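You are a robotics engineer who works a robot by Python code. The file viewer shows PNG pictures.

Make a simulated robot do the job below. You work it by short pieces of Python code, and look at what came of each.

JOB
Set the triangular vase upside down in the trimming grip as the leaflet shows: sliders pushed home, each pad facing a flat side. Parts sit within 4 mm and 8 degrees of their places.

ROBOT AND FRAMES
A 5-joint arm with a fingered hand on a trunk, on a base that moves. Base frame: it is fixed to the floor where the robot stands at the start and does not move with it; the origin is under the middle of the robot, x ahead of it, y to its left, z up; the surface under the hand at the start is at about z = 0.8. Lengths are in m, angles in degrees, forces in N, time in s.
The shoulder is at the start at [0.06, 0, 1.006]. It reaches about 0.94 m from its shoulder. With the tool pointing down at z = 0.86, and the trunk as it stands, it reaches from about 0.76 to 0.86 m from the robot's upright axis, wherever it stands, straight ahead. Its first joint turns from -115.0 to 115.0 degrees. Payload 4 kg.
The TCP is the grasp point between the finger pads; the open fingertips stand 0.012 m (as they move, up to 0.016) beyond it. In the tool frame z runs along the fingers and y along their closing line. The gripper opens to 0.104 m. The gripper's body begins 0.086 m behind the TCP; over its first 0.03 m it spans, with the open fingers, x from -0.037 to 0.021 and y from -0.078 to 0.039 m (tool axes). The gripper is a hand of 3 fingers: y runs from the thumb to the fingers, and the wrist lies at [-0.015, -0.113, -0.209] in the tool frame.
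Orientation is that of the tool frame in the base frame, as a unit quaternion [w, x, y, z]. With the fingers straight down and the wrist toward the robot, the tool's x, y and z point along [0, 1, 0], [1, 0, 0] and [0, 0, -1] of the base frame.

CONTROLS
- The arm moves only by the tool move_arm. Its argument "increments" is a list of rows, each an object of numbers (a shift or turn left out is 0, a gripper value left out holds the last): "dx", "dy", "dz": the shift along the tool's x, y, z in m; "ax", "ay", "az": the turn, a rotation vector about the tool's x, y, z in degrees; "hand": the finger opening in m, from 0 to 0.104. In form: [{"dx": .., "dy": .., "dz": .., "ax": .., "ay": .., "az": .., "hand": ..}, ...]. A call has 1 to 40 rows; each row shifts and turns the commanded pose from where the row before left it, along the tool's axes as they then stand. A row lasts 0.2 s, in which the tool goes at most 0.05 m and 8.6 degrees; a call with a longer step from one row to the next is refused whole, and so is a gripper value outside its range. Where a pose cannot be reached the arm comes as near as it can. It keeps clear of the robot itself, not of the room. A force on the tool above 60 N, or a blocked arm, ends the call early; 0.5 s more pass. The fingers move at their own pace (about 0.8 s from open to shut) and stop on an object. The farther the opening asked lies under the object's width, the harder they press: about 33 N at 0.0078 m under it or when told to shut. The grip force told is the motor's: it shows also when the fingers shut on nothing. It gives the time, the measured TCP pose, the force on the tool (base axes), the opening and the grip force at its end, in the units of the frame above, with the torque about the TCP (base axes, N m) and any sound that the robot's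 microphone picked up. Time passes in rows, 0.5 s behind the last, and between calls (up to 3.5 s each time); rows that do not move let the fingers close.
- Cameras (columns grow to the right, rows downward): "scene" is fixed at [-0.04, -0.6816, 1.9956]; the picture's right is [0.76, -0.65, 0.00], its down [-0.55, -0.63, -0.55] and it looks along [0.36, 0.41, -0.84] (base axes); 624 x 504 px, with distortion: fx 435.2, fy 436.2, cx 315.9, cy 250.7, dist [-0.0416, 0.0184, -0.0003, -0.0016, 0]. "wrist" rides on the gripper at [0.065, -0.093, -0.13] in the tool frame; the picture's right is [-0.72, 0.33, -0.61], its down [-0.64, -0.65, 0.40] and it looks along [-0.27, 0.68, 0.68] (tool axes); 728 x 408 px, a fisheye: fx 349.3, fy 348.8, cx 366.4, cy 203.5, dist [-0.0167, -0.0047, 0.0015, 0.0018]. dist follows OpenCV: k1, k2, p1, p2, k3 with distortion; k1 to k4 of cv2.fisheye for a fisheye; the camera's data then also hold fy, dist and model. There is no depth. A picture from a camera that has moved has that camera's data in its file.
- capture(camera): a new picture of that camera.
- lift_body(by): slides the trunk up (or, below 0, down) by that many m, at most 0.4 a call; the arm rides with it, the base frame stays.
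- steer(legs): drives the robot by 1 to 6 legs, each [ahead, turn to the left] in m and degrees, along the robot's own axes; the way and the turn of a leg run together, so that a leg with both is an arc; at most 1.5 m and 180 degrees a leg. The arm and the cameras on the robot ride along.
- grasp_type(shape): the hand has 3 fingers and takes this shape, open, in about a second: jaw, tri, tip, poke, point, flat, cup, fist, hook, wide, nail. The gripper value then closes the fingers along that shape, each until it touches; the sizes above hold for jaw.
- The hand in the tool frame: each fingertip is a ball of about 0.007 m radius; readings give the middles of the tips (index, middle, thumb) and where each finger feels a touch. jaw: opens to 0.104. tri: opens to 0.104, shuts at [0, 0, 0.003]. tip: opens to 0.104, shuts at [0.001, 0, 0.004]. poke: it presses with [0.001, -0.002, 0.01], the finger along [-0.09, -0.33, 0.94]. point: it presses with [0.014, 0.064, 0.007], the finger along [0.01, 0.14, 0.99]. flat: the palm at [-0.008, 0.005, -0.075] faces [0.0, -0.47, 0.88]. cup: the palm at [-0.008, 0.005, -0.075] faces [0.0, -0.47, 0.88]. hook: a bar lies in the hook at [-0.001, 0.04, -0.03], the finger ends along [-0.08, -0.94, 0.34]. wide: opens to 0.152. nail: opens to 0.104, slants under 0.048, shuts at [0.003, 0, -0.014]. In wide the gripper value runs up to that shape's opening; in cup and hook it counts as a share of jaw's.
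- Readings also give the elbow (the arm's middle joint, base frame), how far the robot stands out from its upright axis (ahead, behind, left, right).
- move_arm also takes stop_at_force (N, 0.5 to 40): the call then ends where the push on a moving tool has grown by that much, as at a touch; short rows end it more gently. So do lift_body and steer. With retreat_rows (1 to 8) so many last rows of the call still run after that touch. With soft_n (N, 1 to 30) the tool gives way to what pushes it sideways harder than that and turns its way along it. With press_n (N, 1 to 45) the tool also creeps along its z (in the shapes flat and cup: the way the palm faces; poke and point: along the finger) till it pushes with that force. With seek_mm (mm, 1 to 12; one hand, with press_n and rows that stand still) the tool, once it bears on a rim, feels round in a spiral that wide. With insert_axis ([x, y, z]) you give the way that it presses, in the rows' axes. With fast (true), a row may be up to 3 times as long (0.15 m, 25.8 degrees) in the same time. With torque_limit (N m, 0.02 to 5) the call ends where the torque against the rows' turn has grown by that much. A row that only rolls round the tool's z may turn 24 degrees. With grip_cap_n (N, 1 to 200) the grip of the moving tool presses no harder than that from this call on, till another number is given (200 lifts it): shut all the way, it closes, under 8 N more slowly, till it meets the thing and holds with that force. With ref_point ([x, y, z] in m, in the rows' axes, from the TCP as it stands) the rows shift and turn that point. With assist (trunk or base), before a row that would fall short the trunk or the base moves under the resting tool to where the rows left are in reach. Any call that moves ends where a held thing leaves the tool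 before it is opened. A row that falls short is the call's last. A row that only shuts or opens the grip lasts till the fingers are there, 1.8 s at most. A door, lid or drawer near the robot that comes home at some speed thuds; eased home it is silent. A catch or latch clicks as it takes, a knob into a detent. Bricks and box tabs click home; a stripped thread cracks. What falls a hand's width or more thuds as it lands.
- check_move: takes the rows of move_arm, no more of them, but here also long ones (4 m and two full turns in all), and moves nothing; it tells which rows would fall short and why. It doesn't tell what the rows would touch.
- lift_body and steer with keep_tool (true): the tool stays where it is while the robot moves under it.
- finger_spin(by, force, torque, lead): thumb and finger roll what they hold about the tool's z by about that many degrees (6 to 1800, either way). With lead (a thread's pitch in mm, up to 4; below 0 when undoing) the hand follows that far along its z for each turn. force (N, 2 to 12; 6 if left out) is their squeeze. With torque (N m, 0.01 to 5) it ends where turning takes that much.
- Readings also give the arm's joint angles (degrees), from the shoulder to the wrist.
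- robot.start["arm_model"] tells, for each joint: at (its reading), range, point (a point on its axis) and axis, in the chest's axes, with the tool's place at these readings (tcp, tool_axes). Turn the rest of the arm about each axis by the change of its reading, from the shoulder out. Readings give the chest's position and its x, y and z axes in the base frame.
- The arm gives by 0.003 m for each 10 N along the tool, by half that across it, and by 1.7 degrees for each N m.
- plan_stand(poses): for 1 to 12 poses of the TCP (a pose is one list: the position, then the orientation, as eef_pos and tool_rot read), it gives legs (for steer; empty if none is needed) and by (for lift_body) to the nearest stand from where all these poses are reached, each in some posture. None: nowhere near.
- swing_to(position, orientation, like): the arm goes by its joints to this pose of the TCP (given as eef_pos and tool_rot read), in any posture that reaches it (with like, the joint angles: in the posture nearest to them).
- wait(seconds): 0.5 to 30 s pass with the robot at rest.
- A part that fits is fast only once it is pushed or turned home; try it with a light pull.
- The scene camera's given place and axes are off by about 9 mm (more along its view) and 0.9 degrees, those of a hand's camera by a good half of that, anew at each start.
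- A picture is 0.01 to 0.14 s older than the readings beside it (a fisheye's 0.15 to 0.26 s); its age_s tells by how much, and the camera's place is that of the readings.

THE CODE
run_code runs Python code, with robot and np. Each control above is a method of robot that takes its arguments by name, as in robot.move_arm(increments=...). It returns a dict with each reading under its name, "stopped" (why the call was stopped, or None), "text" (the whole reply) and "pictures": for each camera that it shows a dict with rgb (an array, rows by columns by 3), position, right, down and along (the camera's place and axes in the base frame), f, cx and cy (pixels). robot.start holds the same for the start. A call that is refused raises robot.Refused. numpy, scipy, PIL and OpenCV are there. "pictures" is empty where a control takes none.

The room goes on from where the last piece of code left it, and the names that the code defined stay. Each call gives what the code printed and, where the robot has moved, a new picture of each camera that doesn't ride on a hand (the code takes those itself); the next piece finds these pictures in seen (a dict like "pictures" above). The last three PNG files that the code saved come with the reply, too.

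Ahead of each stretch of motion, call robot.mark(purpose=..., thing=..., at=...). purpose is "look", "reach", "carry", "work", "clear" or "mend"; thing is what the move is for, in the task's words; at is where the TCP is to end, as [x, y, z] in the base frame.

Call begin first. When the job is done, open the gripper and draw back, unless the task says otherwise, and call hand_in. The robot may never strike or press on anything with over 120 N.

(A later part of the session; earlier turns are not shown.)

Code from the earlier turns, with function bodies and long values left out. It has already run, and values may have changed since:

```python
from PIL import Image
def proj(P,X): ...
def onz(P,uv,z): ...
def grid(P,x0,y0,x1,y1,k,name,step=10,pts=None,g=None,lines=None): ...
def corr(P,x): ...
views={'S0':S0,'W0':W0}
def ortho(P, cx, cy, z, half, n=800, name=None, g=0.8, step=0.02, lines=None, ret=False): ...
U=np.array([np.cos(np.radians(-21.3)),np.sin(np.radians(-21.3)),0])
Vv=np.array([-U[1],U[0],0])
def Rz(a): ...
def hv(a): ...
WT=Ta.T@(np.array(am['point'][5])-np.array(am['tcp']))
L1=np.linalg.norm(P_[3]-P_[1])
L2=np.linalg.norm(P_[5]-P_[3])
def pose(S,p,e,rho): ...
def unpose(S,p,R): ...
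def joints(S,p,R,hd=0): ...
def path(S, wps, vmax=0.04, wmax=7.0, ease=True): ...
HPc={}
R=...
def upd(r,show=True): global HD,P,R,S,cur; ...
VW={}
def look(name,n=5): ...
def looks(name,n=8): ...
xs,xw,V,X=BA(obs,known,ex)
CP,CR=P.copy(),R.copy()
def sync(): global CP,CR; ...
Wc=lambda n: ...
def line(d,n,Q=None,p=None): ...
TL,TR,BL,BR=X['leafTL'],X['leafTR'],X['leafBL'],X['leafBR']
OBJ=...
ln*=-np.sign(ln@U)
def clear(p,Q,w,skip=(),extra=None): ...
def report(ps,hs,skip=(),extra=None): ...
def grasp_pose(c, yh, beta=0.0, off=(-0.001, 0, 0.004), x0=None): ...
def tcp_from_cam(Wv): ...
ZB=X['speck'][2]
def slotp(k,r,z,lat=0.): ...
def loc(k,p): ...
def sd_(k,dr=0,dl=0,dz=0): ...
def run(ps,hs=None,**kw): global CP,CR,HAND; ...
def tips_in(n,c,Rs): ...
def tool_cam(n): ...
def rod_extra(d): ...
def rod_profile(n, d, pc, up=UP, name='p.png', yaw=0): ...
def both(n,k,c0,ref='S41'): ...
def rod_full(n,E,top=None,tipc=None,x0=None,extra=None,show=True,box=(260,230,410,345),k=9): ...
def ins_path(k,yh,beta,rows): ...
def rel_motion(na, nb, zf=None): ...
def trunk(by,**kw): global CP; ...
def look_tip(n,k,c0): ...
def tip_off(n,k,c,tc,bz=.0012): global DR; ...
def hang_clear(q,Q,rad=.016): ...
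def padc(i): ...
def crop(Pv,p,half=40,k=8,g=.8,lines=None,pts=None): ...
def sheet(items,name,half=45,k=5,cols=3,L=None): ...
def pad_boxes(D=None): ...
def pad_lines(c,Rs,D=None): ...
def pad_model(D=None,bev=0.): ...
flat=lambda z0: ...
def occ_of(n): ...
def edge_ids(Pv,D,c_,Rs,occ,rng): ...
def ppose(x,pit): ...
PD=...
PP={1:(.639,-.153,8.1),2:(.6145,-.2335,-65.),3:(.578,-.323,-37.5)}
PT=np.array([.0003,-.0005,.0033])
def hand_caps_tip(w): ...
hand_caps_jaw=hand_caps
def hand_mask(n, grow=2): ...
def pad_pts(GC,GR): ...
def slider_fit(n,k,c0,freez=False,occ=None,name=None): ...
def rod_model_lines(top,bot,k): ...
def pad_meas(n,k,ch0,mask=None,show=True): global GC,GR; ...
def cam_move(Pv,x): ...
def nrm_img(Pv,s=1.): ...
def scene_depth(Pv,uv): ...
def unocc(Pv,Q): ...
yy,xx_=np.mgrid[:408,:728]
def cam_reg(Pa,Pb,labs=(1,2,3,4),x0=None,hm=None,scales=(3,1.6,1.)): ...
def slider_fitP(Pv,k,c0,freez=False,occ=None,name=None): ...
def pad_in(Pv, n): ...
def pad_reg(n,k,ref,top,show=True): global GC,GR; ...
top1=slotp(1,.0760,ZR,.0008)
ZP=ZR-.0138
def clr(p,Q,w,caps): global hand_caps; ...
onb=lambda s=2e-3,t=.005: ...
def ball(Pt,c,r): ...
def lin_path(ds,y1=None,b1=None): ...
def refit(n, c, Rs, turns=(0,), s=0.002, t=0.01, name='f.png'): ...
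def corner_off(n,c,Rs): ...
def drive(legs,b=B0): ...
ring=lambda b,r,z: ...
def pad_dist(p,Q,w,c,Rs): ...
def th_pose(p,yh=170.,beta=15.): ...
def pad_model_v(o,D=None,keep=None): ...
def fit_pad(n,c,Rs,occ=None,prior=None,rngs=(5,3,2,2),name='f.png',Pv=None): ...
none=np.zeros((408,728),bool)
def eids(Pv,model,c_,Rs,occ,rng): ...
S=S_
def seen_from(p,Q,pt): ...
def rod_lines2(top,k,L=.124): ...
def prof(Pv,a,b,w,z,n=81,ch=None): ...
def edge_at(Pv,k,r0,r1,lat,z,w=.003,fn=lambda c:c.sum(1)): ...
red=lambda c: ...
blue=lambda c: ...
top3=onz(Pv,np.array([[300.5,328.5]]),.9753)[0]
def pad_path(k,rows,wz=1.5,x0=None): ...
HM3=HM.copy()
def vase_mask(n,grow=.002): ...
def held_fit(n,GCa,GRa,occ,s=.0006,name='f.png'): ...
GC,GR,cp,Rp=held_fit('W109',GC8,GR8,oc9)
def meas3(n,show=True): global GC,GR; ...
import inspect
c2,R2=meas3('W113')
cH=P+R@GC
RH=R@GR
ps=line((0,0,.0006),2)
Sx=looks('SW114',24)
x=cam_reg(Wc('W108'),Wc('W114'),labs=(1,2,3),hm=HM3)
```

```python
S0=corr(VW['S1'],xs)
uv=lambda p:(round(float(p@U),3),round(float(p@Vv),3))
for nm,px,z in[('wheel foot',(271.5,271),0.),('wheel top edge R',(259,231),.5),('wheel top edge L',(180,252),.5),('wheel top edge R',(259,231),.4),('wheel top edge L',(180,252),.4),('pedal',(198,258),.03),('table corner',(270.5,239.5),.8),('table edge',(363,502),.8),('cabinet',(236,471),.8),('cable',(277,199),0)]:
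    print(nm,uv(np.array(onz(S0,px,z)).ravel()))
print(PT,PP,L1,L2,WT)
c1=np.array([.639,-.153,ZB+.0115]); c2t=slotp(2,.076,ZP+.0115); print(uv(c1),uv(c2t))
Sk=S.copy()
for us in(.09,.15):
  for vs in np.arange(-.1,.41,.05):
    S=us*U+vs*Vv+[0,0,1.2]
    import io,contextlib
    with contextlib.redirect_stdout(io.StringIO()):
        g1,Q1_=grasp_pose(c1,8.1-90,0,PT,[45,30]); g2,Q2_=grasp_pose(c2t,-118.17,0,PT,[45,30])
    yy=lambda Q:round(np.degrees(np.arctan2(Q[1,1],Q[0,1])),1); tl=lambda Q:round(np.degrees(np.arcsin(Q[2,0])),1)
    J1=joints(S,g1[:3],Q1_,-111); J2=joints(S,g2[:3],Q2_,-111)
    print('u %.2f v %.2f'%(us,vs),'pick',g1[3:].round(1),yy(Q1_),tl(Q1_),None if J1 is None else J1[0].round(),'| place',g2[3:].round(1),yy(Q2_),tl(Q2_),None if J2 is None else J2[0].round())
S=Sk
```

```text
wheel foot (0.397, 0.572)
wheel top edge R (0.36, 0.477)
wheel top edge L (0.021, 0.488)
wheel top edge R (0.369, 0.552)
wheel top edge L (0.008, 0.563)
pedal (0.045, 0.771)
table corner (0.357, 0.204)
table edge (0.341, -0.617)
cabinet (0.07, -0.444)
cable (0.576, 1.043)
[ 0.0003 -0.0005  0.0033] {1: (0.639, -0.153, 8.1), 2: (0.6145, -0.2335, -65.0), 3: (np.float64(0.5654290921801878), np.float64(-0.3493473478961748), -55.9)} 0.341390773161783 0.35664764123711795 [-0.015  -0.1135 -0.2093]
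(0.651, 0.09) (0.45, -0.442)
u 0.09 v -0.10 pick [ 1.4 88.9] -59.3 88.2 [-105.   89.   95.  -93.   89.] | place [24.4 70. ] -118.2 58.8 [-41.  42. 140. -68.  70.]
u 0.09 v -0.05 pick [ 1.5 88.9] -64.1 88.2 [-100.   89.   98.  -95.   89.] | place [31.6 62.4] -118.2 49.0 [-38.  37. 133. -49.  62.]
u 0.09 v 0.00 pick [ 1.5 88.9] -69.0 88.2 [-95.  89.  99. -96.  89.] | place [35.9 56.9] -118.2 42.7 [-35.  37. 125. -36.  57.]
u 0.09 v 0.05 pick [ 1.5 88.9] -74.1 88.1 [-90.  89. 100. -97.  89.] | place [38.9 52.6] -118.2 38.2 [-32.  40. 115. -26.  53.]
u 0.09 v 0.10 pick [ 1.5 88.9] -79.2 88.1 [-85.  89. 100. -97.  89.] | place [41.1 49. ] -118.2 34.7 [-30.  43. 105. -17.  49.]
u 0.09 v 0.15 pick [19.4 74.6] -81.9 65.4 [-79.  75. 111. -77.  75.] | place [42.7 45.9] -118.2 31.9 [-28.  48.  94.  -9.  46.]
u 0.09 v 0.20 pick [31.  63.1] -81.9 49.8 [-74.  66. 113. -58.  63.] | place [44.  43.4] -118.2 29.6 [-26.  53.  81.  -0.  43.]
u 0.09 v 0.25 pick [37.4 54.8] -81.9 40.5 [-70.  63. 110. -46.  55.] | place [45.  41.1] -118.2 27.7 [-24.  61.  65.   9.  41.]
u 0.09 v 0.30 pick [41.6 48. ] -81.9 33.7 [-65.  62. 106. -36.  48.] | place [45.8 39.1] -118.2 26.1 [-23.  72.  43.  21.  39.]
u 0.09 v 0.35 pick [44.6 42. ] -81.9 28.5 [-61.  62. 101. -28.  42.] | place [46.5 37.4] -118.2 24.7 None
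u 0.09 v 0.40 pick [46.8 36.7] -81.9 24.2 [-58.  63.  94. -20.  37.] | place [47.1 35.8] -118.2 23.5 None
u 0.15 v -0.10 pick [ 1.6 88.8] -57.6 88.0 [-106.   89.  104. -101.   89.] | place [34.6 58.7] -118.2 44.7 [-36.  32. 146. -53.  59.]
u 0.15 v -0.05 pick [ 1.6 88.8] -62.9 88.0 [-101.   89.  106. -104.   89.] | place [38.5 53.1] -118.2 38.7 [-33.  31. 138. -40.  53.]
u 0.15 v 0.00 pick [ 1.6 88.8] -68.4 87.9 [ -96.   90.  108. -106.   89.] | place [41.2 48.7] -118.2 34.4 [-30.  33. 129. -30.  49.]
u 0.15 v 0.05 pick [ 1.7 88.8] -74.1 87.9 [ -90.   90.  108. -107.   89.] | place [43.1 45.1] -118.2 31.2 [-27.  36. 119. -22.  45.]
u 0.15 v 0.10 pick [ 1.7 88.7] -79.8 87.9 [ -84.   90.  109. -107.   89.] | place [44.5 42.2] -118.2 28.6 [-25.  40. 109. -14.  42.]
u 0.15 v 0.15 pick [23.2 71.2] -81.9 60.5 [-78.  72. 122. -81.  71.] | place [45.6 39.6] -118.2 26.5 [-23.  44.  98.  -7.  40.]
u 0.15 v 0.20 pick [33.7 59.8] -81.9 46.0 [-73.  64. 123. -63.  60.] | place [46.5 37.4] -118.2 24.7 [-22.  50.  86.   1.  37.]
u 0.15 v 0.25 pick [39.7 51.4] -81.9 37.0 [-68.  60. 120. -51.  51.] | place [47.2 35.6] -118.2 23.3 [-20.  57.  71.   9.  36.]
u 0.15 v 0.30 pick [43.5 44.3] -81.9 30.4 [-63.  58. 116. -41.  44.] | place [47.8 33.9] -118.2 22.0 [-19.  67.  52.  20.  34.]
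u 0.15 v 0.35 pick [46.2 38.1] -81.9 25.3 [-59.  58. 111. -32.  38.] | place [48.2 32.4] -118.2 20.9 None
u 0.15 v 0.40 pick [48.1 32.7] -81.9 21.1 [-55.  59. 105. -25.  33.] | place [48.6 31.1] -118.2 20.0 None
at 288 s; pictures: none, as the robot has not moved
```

```python
OBJ.pop('P3',None); print(OBJ['Q1'],OBJ['P1'],TL,BL,ln)
OBJ['Q3']=(slotp(3,.076,ZP+.01),slotp(3,.045,ZP+.01),.018)
sync()
b0=np.array(cur['robot x, y, heading']); print(b0)
legs=[[-.22,36]]
b1=drive(legs,b0); print(b1,uv(np.r_[b1[:2],0]))
wps=[np.r_[CP,52.5,-20,.034],np.r_[CP+sd_(3,.001,0,.02),52.5,-20,.034],np.r_[CP+sd_(3,.003,0,.055),52.5,-19,.036],np.r_[.322,-.665,1.085,52,-8,.06],np.r_[.30,-.61,1.115,50,10,.08]]
ps,hs=path(S,wps,vmax=.028,wmax=6); report(ps,hs,skip=('Q3','R3'))
print([pad_dist(p,Q,w,cH,RH) for (p,Q),w in zip(ps,hs)])
Sk,HDk=S.copy(),HD
for f in np.linspace(0,1,9):
    b=drive([[legs[0][0]*f,legs[0][1]*f]],b0); Rb=Rz(b[2]-b0[2]); T=lambda p:np.r_[b[:2],0]+Rb@(p-np.r_[b0[:2],0])
    S=T(Sk); HD=b[2]; print(uv(np.r_[b[:2],0]),uv(T(ps[-1][0])),clear(T(ps[-1][0]),Rb@ps[-1][1],.08))
S1=S.copy()
g2,Q2_=grasp_pose(c2t,-118.17,0,PT,[45,30]); print(uv(S1),g2,joints(S,g2[:3],Q2_,HD)[0].round())
p=c1.copy()
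for i in range(4): Q,h=pose(S,p,*g2[3:]); p=c1-Q@PT
print('pick y',yy(Q),'pad yaw needed',yy(Q)+90,joints(S,p,Q,HD)[0].round())
S,HD=Sk,HDk
```

```text
(array([ 0.3899, -0.5707,  0.9732]), array([ 0.3644, -0.5865,  0.9732]), 0.017) (array([ 0.639, -0.153,  0.82 ]), array([ 0.6667, -0.1491,  0.82  ]), 0.017) [ 0.6903 -0.5144  1.0663] [ 0.5497 -0.466   0.8013] [-0.8212  0.2935  0.4894]
[   0.025    -0.1229 -131.    ]
[  0.1096   0.0763 -95.    ] (0.074, 0.111)
10 [('vase', 9), ('vase', 19), ('vase', 27), ('vase', 32), ('vase', 43), ('vase', 56), ('vase', 68), ('vase', 79), ('vase', 85), ('vase', 84)]
J min [-75.  19.  99.  -2. -20.] max [-74.  45. 119.   7.  10.]
every row is in reach
[np.float64(0.2), np.float64(11.3), np.float64(33.4), np.float64(57.2), np.float64(79.3), np.float64(95.3), np.float64(107.6), np.float64(116.8), np.float64(121.0), np.float64(122.1)]
(0.068, -0.105) (0.501, -0.459) ('vase', 84)
(0.076, -0.079) (0.536, -0.398) ('vase', 82)
(0.082, -0.052) (0.566, -0.334) ('vase', 116)
(0.086, -0.025) (0.59, -0.268) ('Q1', 150)
(0.088, 0.002) (0.61, -0.201) ('leaf', 169)
(0.088, 0.03) (0.624, -0.132) ('leaf', 172)
(0.086, 0.057) (0.632, -0.062) ('leaf', 204)
(0.081, 0.084) (0.635, 0.009) ('leaf', 256)
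(0.074, 0.111) (0.633, 0.079) ('P1', 270)
(0.093, 0.052) [ 0.2561 -0.5742  0.9771 39.2635 51.9782] [-16.  47. 113. -30.  52.]
pick y -60.5 pad yaw needed 29.5 [-74.  69. 109. -49.  52.]
at 288 s; pictures: scene
```

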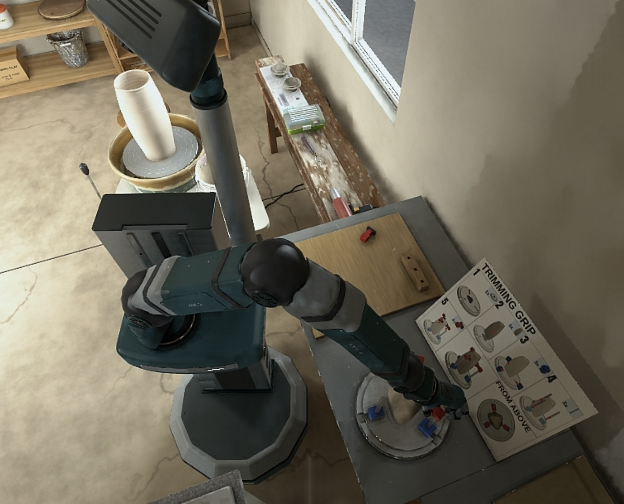

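```python
wps=[np.r_[CP,52.5,-20,.034],np.r_[CP+sd_(3,.001,0,.02),52.5,-20,.034],np.r_[CP+sd_(3,.003,0,.055),52.5,-19,.036],np.r_[.322,-.665,1.08,51,-8,.06],np.r_[.30,-.61,1.095,48,14,.09]]
ps,hs=path(S,wps,vmax=.026,wmax=6); ok=report(ps,hs,skip=('Q3','R3'))
robot.mark(purpose='clear',thing='second pad',at=ps[-1][0].tolist())
r=run(ps,hs)
look('W115',10); Sx=looks('S115',24)
Image.fromarray(views['W115']['rgb'].astype(np.uint8)).resize((1456,816),Image.LANCZOS).save('a.png')
Image.fromarray(ortho(Sx,.325,-.62,.973,.11,900,None,step=.02)).save('b.png')
```

```text
11 [('vase', 9), ('vase', 18), ('vase', 27), ('vase', 30), ('vase', 38), ('vase', 47), ('vase', 52), ('vase', 57), ('vase', 63), ('vase', 67), ('vase', 68)]
J min [-75.  22.  99.  -5. -20.] max [-74.  45. 121.   5.  14.]
every row is in reach
t 290.6 stop None P [ 0.2999 -0.611   1.0967] herho [-56.9  48.2  14.2  -0.1] S [-0.0141 -0.1707  1.2474] base [0.025, -0.1229, -131.0]
  F [-0.2, 0.0, 0.5] T [0.0, -0.02, -0.02] gap 0.0886 grip 0.1 J [-73.8, 21.5, 0.0, 120.6, 0.0, -4.0, 14.2]
  | joints allow a turn about the tool's z of: [0.0, 0.0]
  off aim mm [-0.1 -1.   1.7] deg [ 0.19 -0.01 -0.28]
at 291 s; pictures: scene, a.png, b.png
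```

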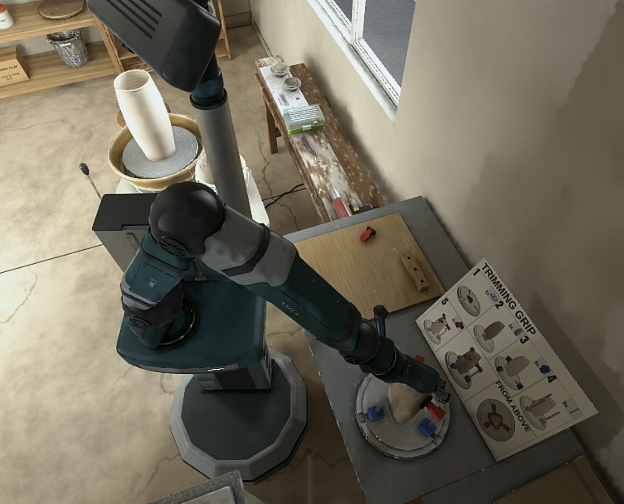

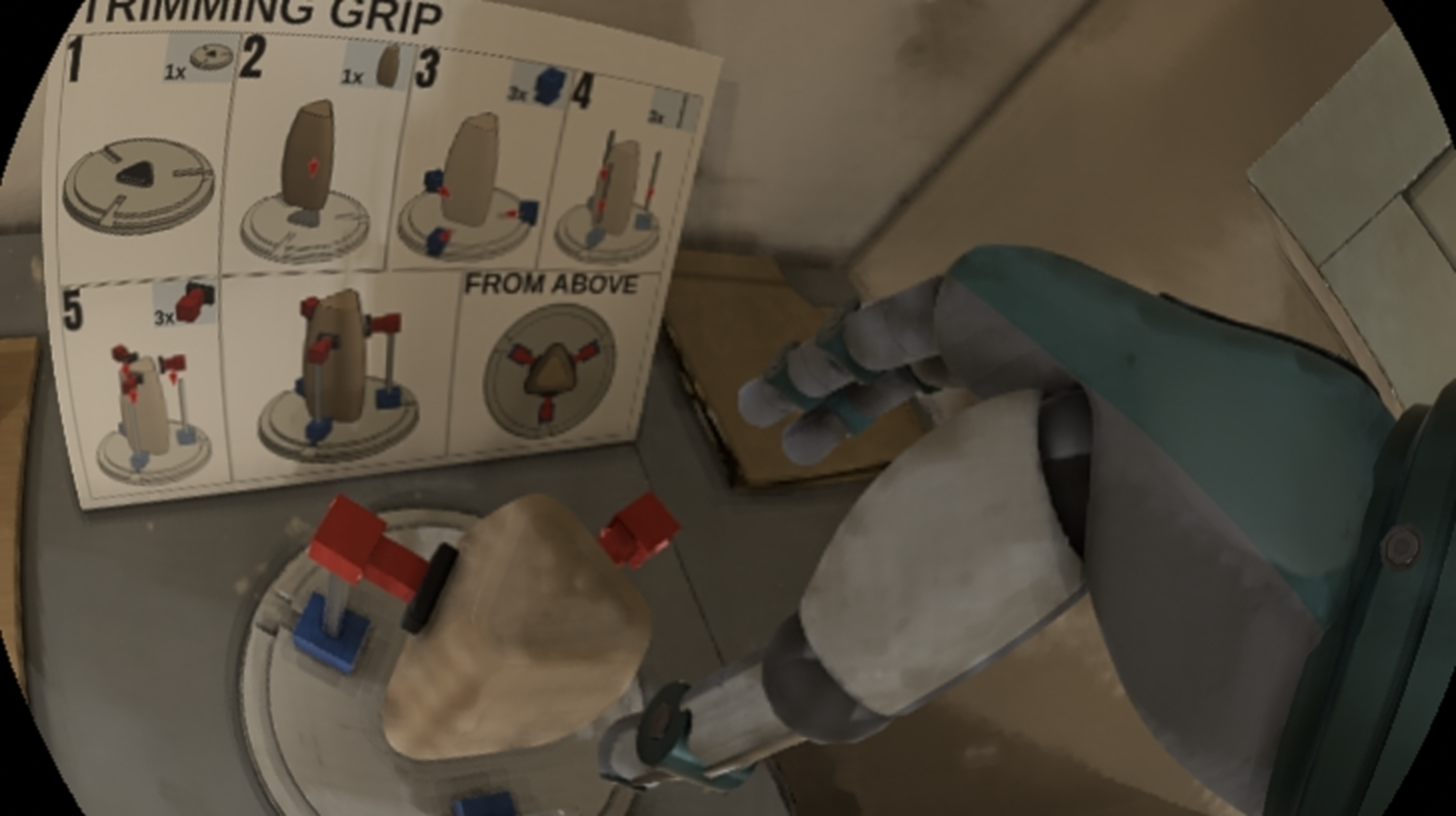

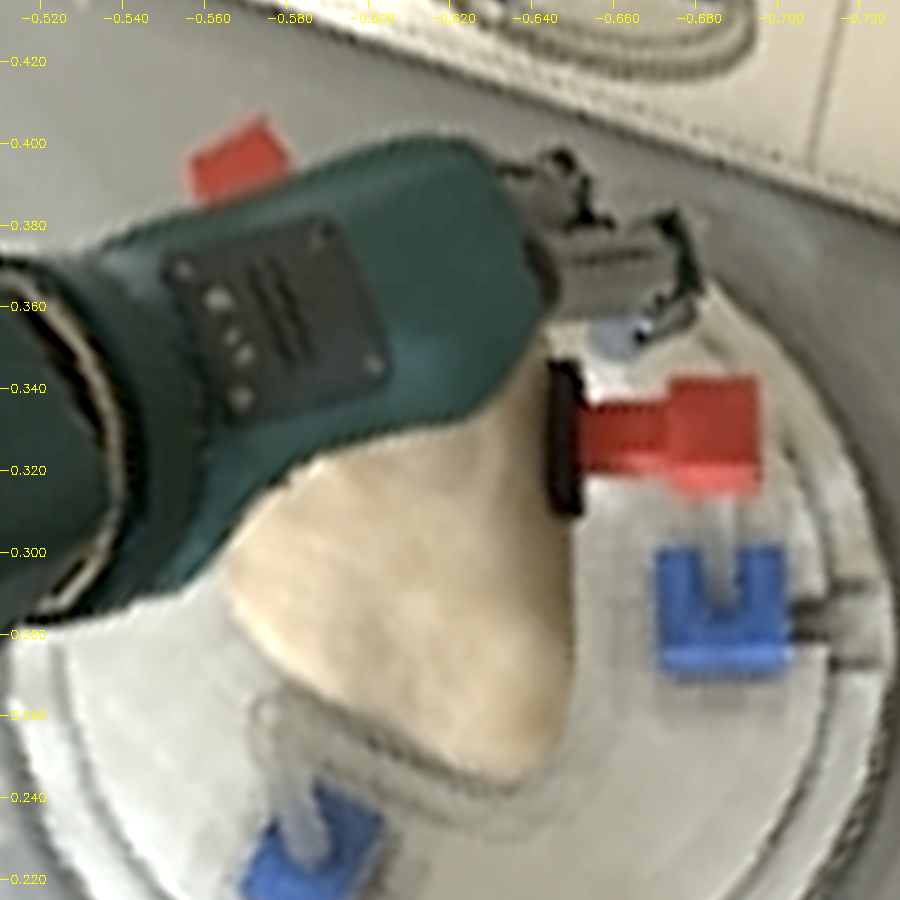

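```python
b0=np.array(cur['robot x, y, heading']); b1=drive(legs,b0); Rb=Rz(b1[2]-b0[2]); pe=np.r_[b1[:2],0]+Rb@(P-np.r_[b0[:2],0])
robot.mark(purpose='reach',thing='third pad',at=pe.tolist())
r=upd(robot.steer(legs=legs)); sync()
look('W116',10); Sx=looks('S116',32)
Image.fromarray(views['W116']['rgb'].astype(np.uint8)).resize((1456,816),Image.LANCZOS).save('a.png')
Image.fromarray(ortho(Sx,.325,-.61,.973,.12,960,None,step=.02)).save('b.png')
```

```text
t 292.7 stop None P [ 0.6159 -0.1651  1.0961] herho [-21.6  48.1  14.    0.1] S [0.1041 0.0126 1.2459] base [0.1132, 0.0733, -95.5]
  F [0.2, 0.4, -0.3] T [0.0, -0.02, 0.02] gap 0.0886 grip 0.0 J [-73.8, 21.5, 0.0, 120.6, 0.0, -4.0, 13.9]
at 293 s; pictures: scene, a.png, b.png
```

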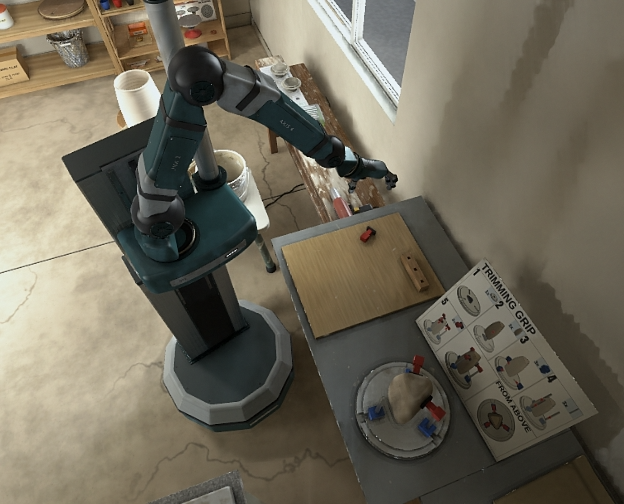

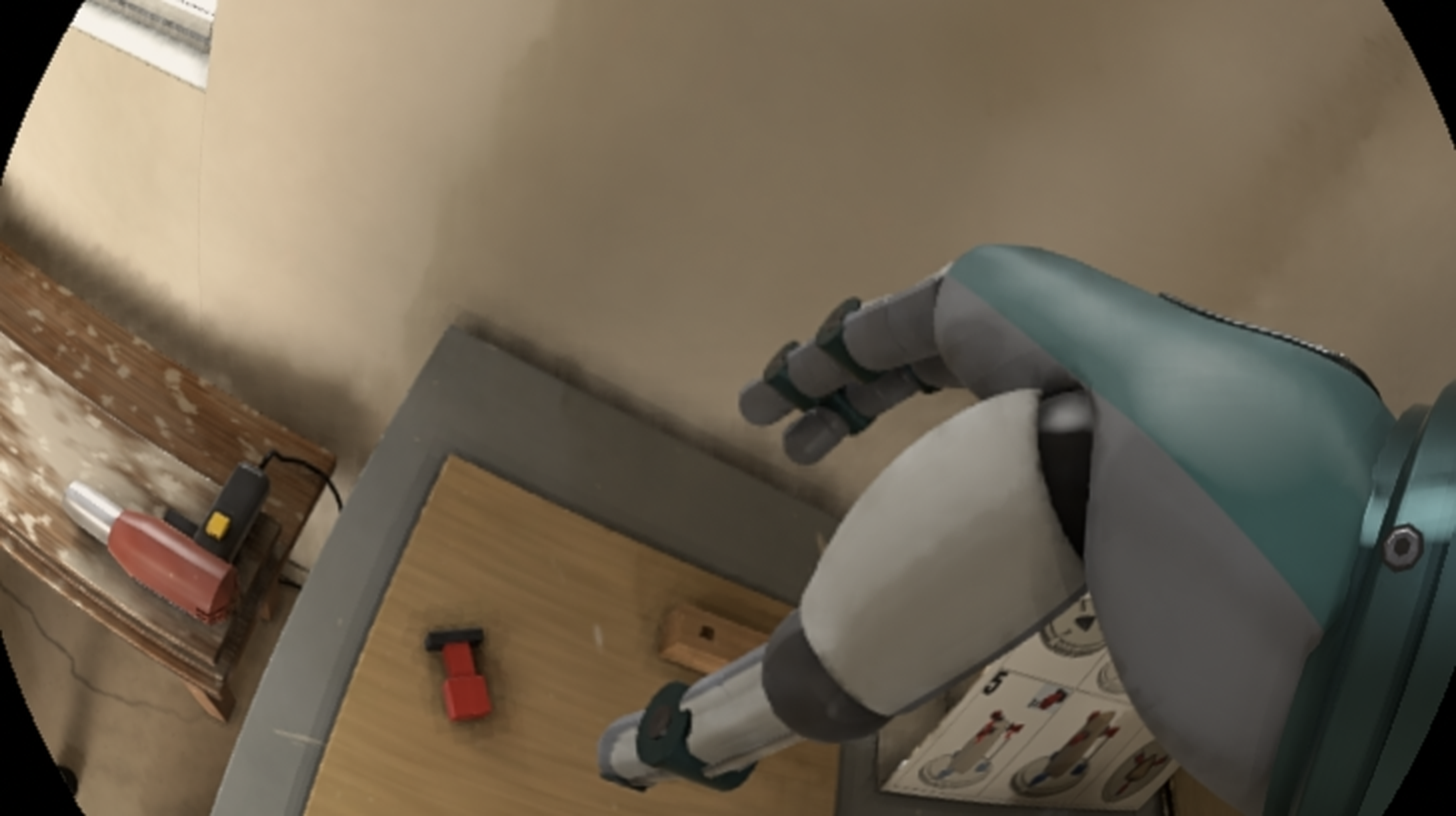

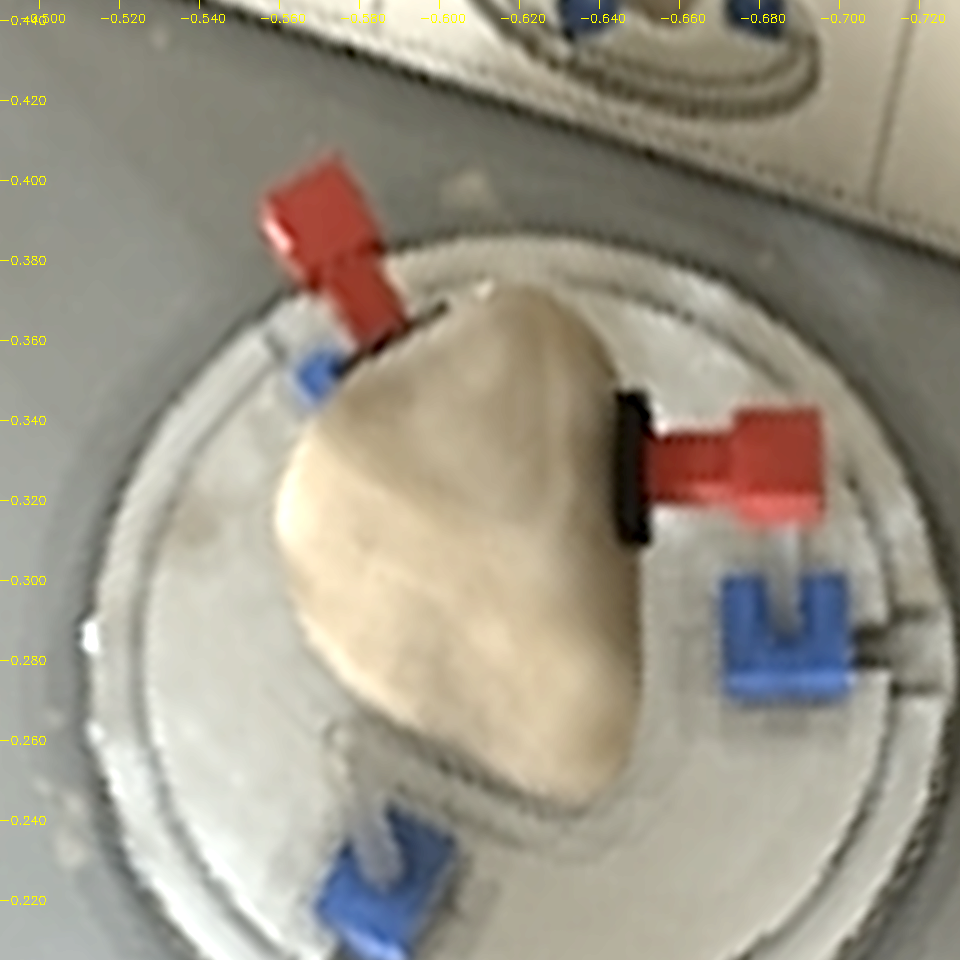

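```python
flat=lambda c,R:np.r_[(c[2]-ZB)/1e-5,R[2,:2]/1e-4]
cP,RP=fit_pad('W116',np.array([.639,-.153,ZB]),Rz(8.1),occ=none,prior=flat)
```

```text
fit n 189 rms 0.35 c [ 0.6368 -0.1575  0.8108] yaw,pitch,roll [ 7.6  0.  -0. ]
at 293 s; pictures: f.png
```

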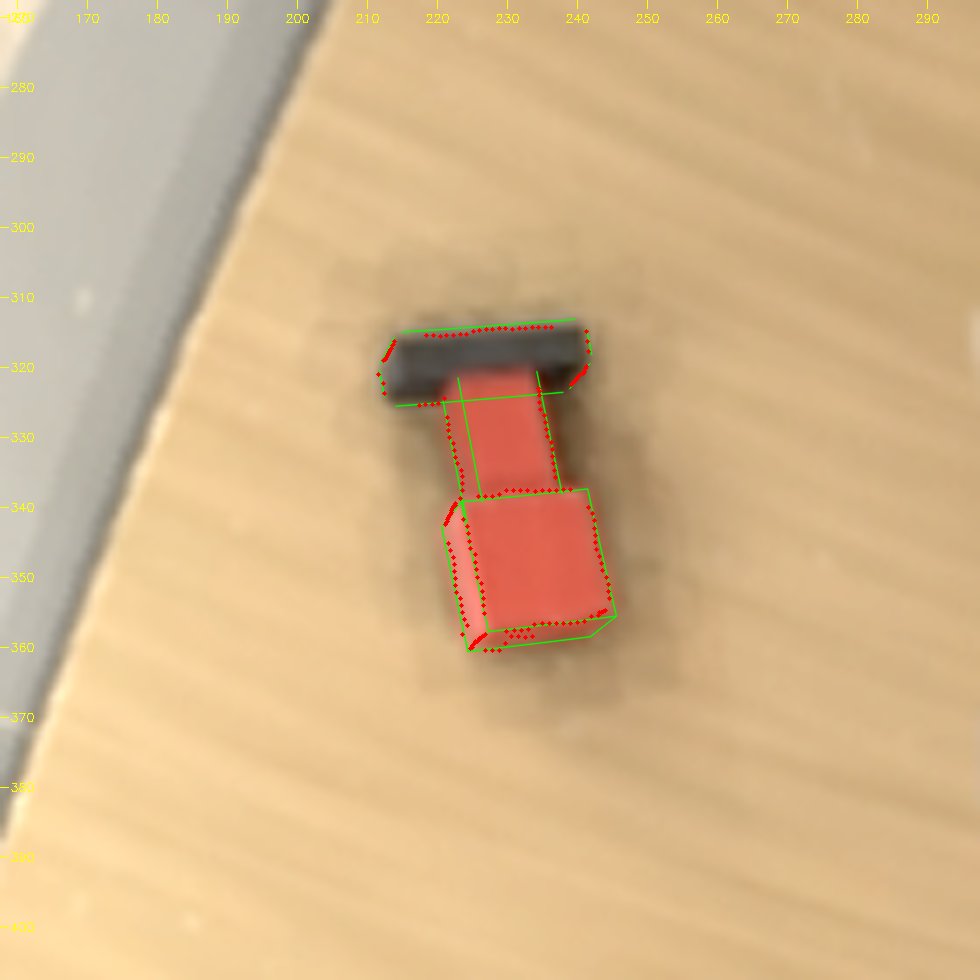

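```python
hand_caps=hand_caps_tip; HPc.clear(); yaw_of=lambda Q:np.degrees(np.arctan2(Q[1,1],Q[0,1]))
yy=np.mgrid[0:408,0:728][0]   # restore the pixel grid that the scan above shadowed
print(xx_.shape,yy.shape,xx_[0,:3],yy[:3,0]); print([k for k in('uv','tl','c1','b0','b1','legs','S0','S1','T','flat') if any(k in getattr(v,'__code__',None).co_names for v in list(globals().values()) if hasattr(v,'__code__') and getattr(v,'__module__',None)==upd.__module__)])
g2,Q2_=grasp_pose(c2t,-118.17,0,PT,[45,30]); ER=g2[3:].copy()
def at_er(c,off,er):
    p=np.array(c,float)
    for i in range(5): Q,h=pose(S,p,*er); p=c-Q@off
    return p,Q
pk,Qk=at_er(cP+[0,0,.0115],PT,ER); YN=yaw_of(Qk)+90; print(ER,'yaw needed',YN)
WN=.046; IT=np.array([.0003,WN/2+.007,.0035])
def nud(c,yaw,gap=0.,z=.012): return at_er(np.r_[c[:2],ZB]+Rz(yaw)@[.0368,-.017-.007-gap,z],IT,ER)
y0=7.6
for yw,gap in[(y0,.004),(y0,0),(18,0),(YN,0)]:
    p,Q=nud(cP,yw,gap); print(yw,p,clear(p,Q,WN,skip=('P1',)),pad_dist(p,Q,WN,cP,Rz(yw)))
print(clear(pk,Qk,.022,skip=('P1',)),clear(pk,Qk,WN,skip=('P1',)))
ph,Qh=nud(cP,y0,.005,.042)
wps=[np.r_[CP,unpose(S,CP,CR)[1:3],.1],np.r_[ph+[-.012,0,.06],ER+[1.5,-6],.052],np.r_[ph,ER,WN]]
ps,hs=path(S,wps,vmax=.038,wmax=7); report(ps,hs)
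```

```text
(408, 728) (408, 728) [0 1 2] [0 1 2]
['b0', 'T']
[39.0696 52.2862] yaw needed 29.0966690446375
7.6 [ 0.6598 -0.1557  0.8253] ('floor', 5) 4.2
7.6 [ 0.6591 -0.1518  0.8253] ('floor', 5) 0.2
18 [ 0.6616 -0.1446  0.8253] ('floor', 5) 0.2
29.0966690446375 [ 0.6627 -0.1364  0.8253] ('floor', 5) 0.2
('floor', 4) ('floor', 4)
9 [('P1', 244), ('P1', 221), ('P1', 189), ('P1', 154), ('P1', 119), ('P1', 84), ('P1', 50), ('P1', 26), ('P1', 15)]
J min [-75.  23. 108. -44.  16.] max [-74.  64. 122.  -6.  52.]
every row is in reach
at 293 s; pictures: scene
```

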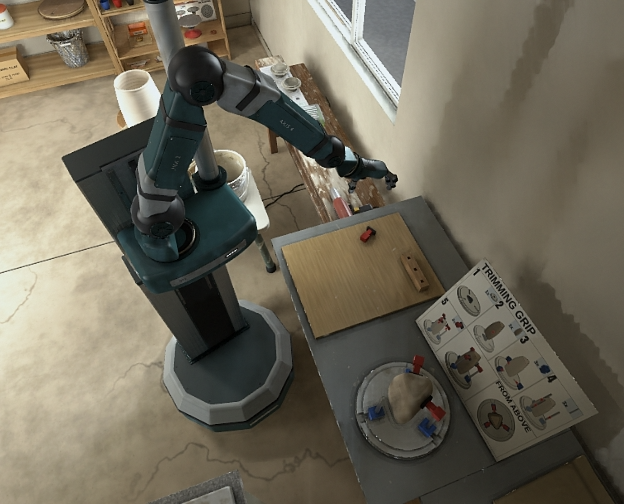

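```python
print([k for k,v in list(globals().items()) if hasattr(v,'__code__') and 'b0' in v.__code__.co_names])
robot.mark(purpose='reach',thing='third pad',at=ph.tolist())
r=upd(robot.grasp_type(shape='tip'))
r=run(ps,hs)
print(cur['fingertips'])
look('W117',10)
cP,RP=fit_pad('W117',cP,RP,occ=hand_mask('W117'),prior=flat,rngs=(8,5,3,2,2))
Image.fromarray(views['W117']['rgb'].astype(np.uint8)).resize((1456,816),Image.LANCZOS).save('a.png')
```

```text
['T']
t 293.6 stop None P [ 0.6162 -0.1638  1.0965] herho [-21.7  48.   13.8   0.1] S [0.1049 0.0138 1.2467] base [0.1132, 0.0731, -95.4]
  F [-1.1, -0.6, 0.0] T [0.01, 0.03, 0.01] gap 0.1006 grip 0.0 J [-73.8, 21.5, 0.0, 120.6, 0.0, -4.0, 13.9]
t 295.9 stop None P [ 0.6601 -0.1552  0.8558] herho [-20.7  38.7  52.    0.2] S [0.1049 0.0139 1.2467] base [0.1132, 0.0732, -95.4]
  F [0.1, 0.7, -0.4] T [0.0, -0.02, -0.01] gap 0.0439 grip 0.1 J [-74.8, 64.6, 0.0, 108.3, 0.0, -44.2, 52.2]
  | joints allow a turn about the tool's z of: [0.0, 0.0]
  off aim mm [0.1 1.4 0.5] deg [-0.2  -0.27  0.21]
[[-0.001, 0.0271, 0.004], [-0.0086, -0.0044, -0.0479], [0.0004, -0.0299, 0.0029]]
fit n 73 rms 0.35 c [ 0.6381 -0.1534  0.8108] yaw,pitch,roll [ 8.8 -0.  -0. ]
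at 296 s; pictures: scene, f.png, a.png
```

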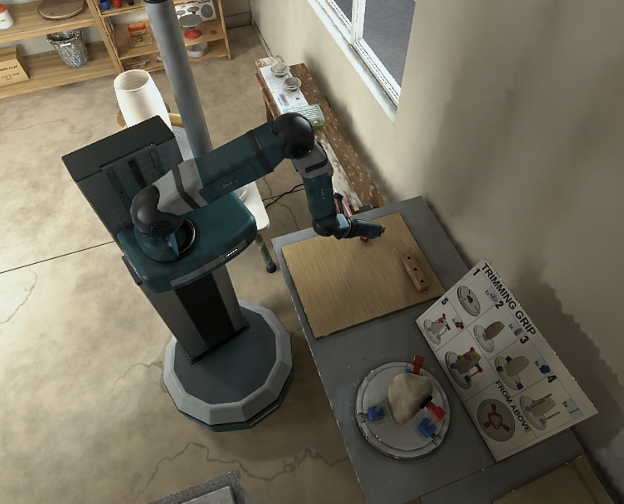

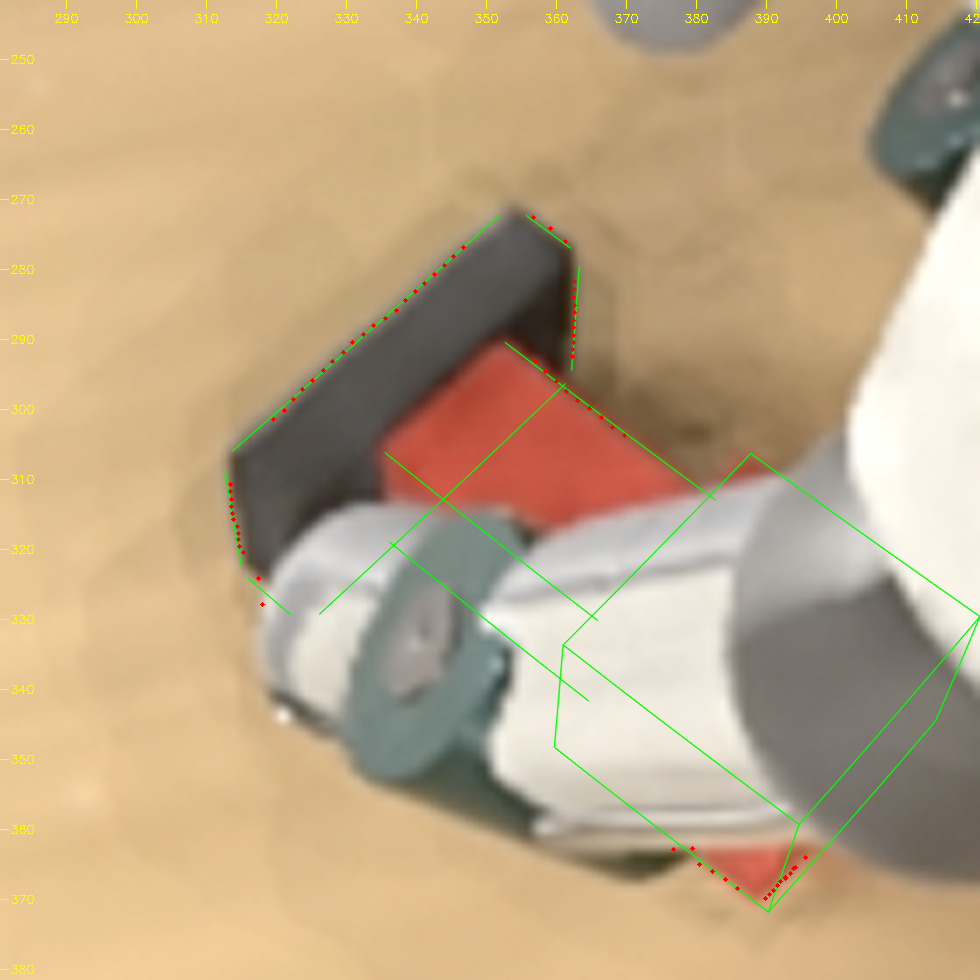

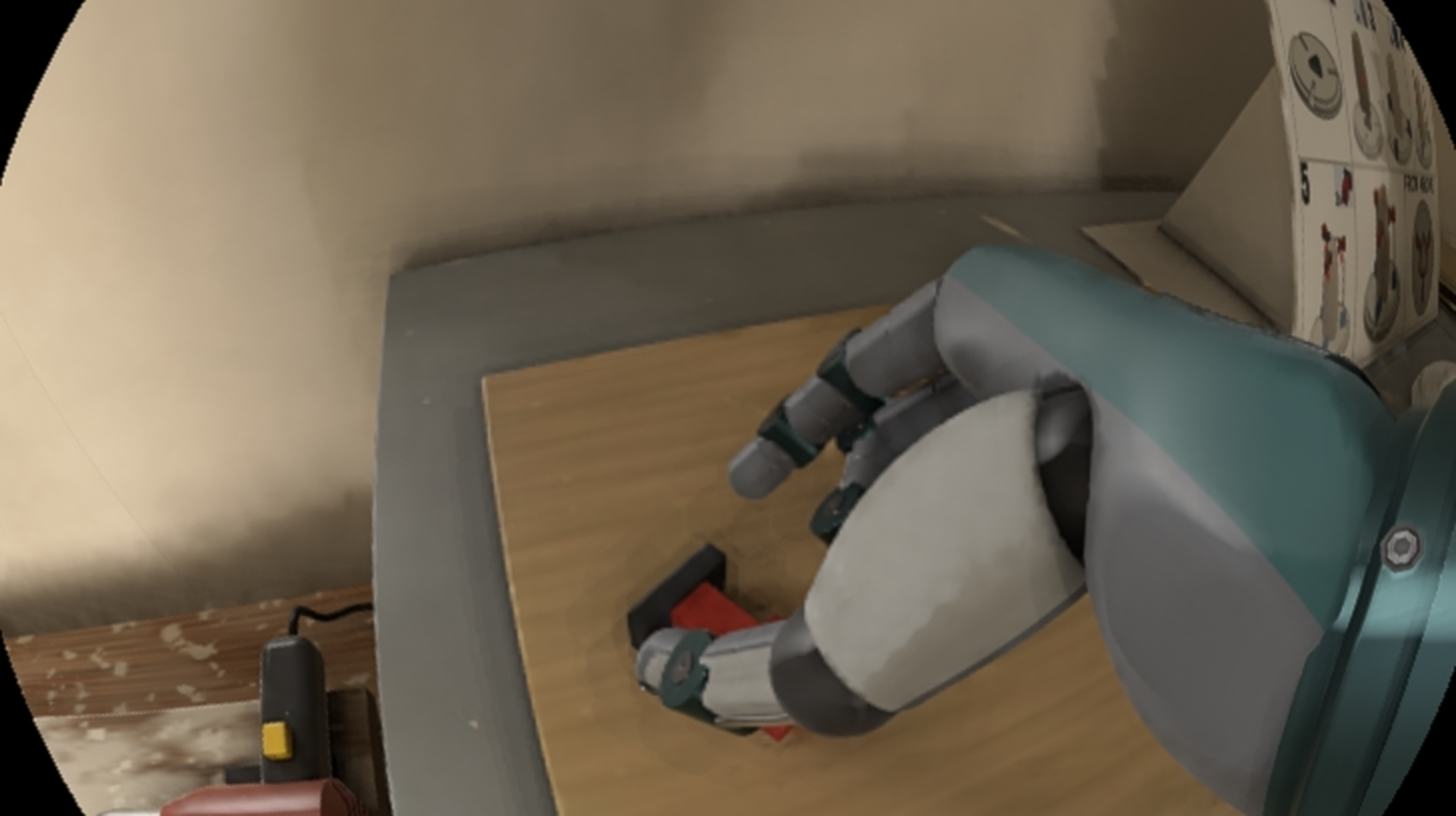

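```python
lvl=lambda c,R:np.r_[R[2,:2]/1e-4]
cF,RF=fit_pad('W117',cP,RP,occ=hand_mask('W117'),prior=lvl,rngs=(3,2,2),name=None)
Pt=tool_cam('W117'); print(tcp_from_cam(views['W117'])[0],P)
for y_ in(.027,.029,.030): print(y_,proj(Pt,np.array([[0,y_,.0035]])))
grid(Wc('W117'),340,205,420,285,10,'a.png')
print(PD)
```

```text
fit n 72 rms 0.32 c [ 0.6388 -0.1539  0.8092] yaw,pitch,roll [ 8.63 -0.   -0.  ]
[ 0.6624 -0.1545  0.8553] [ 0.6601 -0.1552  0.8558]
0.027 [[376.4083 238.0025]]
0.029 [[377.5286 235.3836]]
0.03 [[378.0827 234.087 ]]
{'a': 0.011, 'H': 0.02, 'n': 0.007, 'n0': 0.003, 'n1': 0.017, 'x0': 0.0325, 'x1': 0.0405, 'pw': 0.0166, 'p0': 0.0003, 'p1': 0.0192}
at 296 s; pictures: a.png
```

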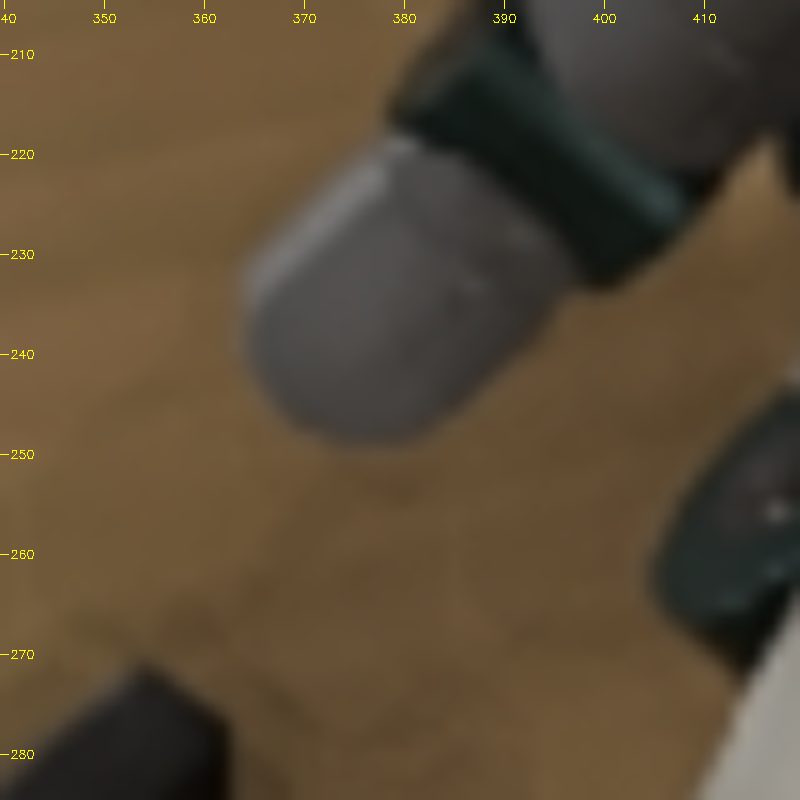

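```python
def cam_sync(n):
    global CP,CR
    CP,CR=tcp_from_cam(views[n]); CP=np.array(CP)
cam_sync('W117'); print(unpose(S,CP,CR))
g2,Q2_=grasp_pose(c2t,-118.17,0,PT,[45,30]); ER=g2[3:].copy()
cN=(cP+cF)/2; y0=8.7; IT=np.array([0,.0277,.0035])
pk,Qk=at_er(cN+[0,0,.0115],PT,ER); YN=yaw_of(Qk)+90; print(ER,YN)
def nud(c,yaw,gap=0.,z=.012): return at_er(np.r_[c[:2],.8105]+Rz(yaw)@[.0362,-.0166-.007-gap,z],IT,ER)
ps=[nud(cN,y0,.0055,.036),nud(cN,y0,.0045,.024),nud(cN,y0,.0035,.0145),nud(cN,y0,.0015,.012)]+[nud(cN,y_,0,.012) for y_ in np.linspace(y0,YN,7)[1:]]
print([pad_dist(p,Q,.0425,cN,Rz(y0)) for p,Q in ps[:4]]); ok=report(ps,[.044]*len(ps),skip=('P1',))
robot.mark(purpose='work',thing='turn the third pad on the board for the grasp',at=ps[-1][0].tolist())
r=run(ps,stop_at_force=4)
look('W118',10)
cP,RP=fit_pad('W118',np.r_[cN[:2],ZB],Rz(YN),occ=hand_mask('W118'),prior=flat,rngs=(8,5,3,2,2))
```

```text
(np.float64(-20.45765853865878), np.float64(38.64337115382332), np.float64(52.18415968437343), np.float64(-0.017647621223950888))
[39.1619 52.14  ] 29.46568093776954
[np.float64(13.5), np.float64(5.9), np.float64(3.7), np.float64(1.7)]
10 [('floor', 29), ('floor', 17), ('floor', 7), ('floor', 5), ('floor', 5), ('floor', 5), ('floor', 5), ('floor', 5), ('floor', 5), ('floor', 5)]
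J min [-77.  66. 105. -45.  52.] max [-75.  69. 107. -44.  52.]
every row is in reach
t 298.8 stop None P [ 0.6621 -0.1365  0.8245] herho [-18.8  39.2  52.    0.1] S [0.105  0.0138 1.2467] base [0.1132, 0.0731, -95.4]
  F [-0.3, 0.4, 0.1] T [-0.01, 0.0, 0.01] gap 0.0461 grip 0.2 J [-76.7, 69.3, 0.0, 105.3, 0.0, -45.4, 52.1]
  | joints allow a turn about the tool's z of: [0.0, 0.0]
  off aim mm [-2.8 -2.4 -0.8] deg [-0.01  0.08 -0.15]
fit n 91 rms 0.38 c [ 0.6372 -0.1501  0.8108] yaw,pitch,roll [21.24 -0.   -0.  ]
at 299 s; pictures: scene, f.png
```

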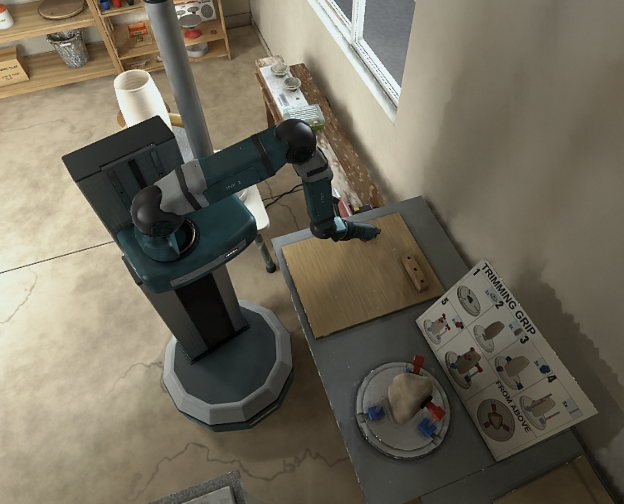

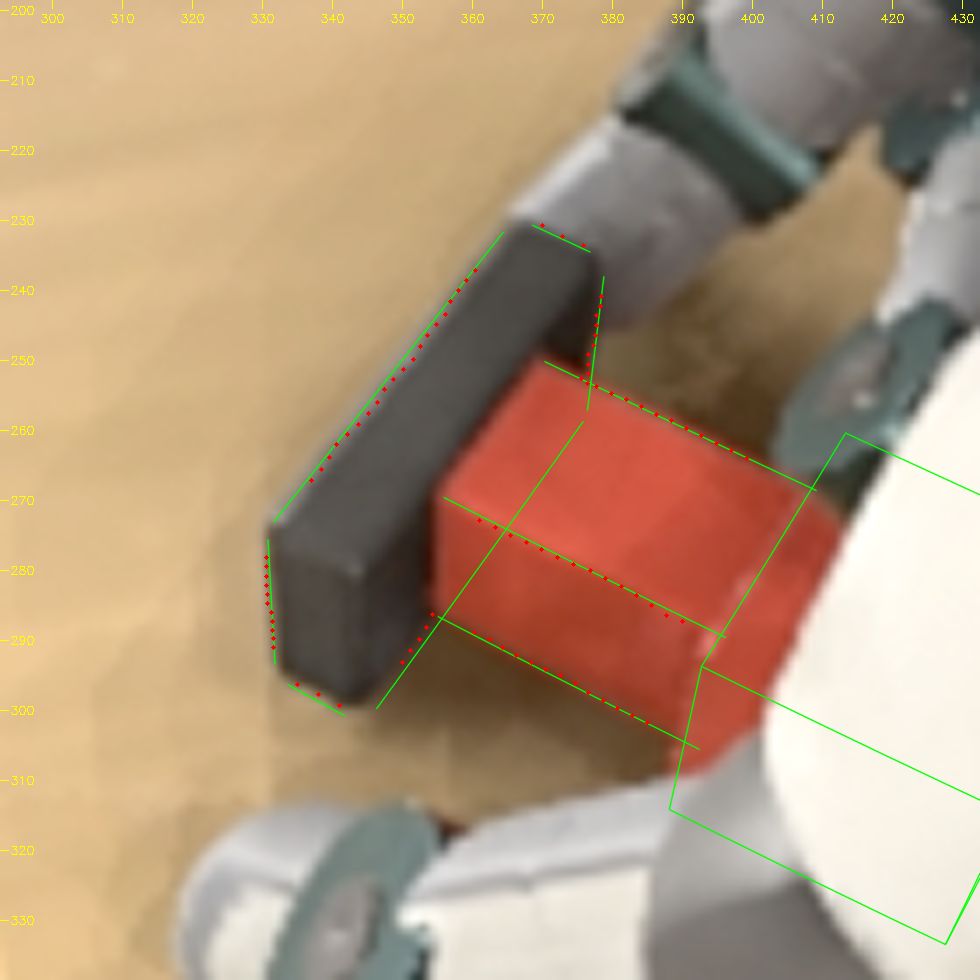

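```python
cF,RF=fit_pad('W118',cP,RP,occ=hand_mask('W118'),prior=lvl,rngs=(3,2,2),name=None)
cam_sync('W118'); print(CP,P)
print('index in pad frame',((CP+CR@IT-cF)@RF*1e3).round(1),((CP+CR@IT-cP)@RP*1e3).round(1),tips_in('W118',cF,RF))
pk,Qk=at_er(cP+[0,.002,.0115],PT,ER); print(yaw_of(Qk)+90)
```

```text
fit n 91 rms 0.37 c [ 0.6379 -0.1505  0.8095] yaw,pitch,roll [20.74 -0.   -0.  ]
[ 0.6624 -0.135   0.8246] [ 0.6621 -0.1365  0.8245]
index in pad frame [ 36.  -20.8  12.3] [ 36.4 -21.8  11. ] [[ 36.7 -22.8  12.1]
 [ -7.5   2.6  46.2]
 [ 24.2  36.   13.1]]
29.95316565020908
at 299 s; pictures: none, as the robot has not moved
```

```python
cN=(cP+cF)/2; yA=21.; p0=CP.copy(); ps=[]; d=np.zeros(3)
for i in range(4):
    d=d+.00205*hv(yA+90+2.25*(i+.5)+3); ps.append((p0+d,pose(S,p0+d,*ER)[0]))
cE=cN+.0025*hv(115); cE[2]=.8102
pk,Qk=at_er(cE+[0,0,.0118],PT,ER); pe=ps[-1][0]
for f,g_ in[(.04,.5),(.3,.85),(.7,1),(1,1)]:
    dd=pk-pe; a_=dd@hv(30); q=pe+f*a_*hv(30)+g_*(dd-a_*hv(30)); ps.append((q,pose(S,q,*ER)[0]))
print([pad_dist(p,Q,.0425,cE,Rz(30)) for p,Q in ps[3:]]); ok=report(ps,[.044]*len(ps),skip=('P1',))
robot.mark(purpose='work',thing='turn the third pad on the board for the grasp',at=ps[3][0].tolist())
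r=run(ps[:4],stop_at_force=4)
look('W119',10)
cP,RP=fit_pad('W119',np.r_[cE[:2],ZB],Rz(30),occ=hand_mask('W119'),prior=flat,rngs=(8,5,3,2,2))
cF,RF=fit_pad('W119',cP,RP,occ=hand_mask('W119'),prior=lvl,rngs=(3,2,2),name=None)
pk,Qk=at_er(cP+[0,0,.0115],PT,ER); print('needed',yaw_of(Qk)+90)
```

```text
[np.float64(-2.3), np.float64(1.3), np.float64(3.5), np.float64(5.4), np.float64(9.3)]
8 [('floor', 4), ('floor', 4), ('floor', 4), ('floor', 4), ('floor', 4), ('floor', 4), ('floor', 4), ('floor', 4)]
J min [-77.  69. 106. -49.  52.] max [-74.  69. 110. -46.  52.]
every row is in reach
t 300.1 stop None P [ 0.6593 -0.13    0.825 ] herho [-18.2  39.1  52.1  -0.1] S [0.105  0.0137 1.2467] base [0.1132, 0.0731, -95.4]
  F [-0.2, 0.4, 0.5] T [-0.01, 0.0, -0.03] gap 0.0461 grip 0.1 J [-77.2, 69.0, 0.0, 106.4, 0.0, -46.1, 52.2]
  | joints allow a turn about the tool's z of: [0.0, 0.0]
  off aim mm [ 0.8 -2.2  0.4] deg [-0.11  0.01 -0.22]
fit n 84 rms 0.44 c [ 0.6358 -0.1495  0.8108] yaw,pitch,roll [30.87 -0.   -0.  ]
fit n 85 rms 0.42 c [ 0.6366 -0.1501  0.8092] yaw,pitch,roll [30.57 -0.   -0.  ]
needed 29.77936246830737
at 300 s; pictures: scene, f.png
```

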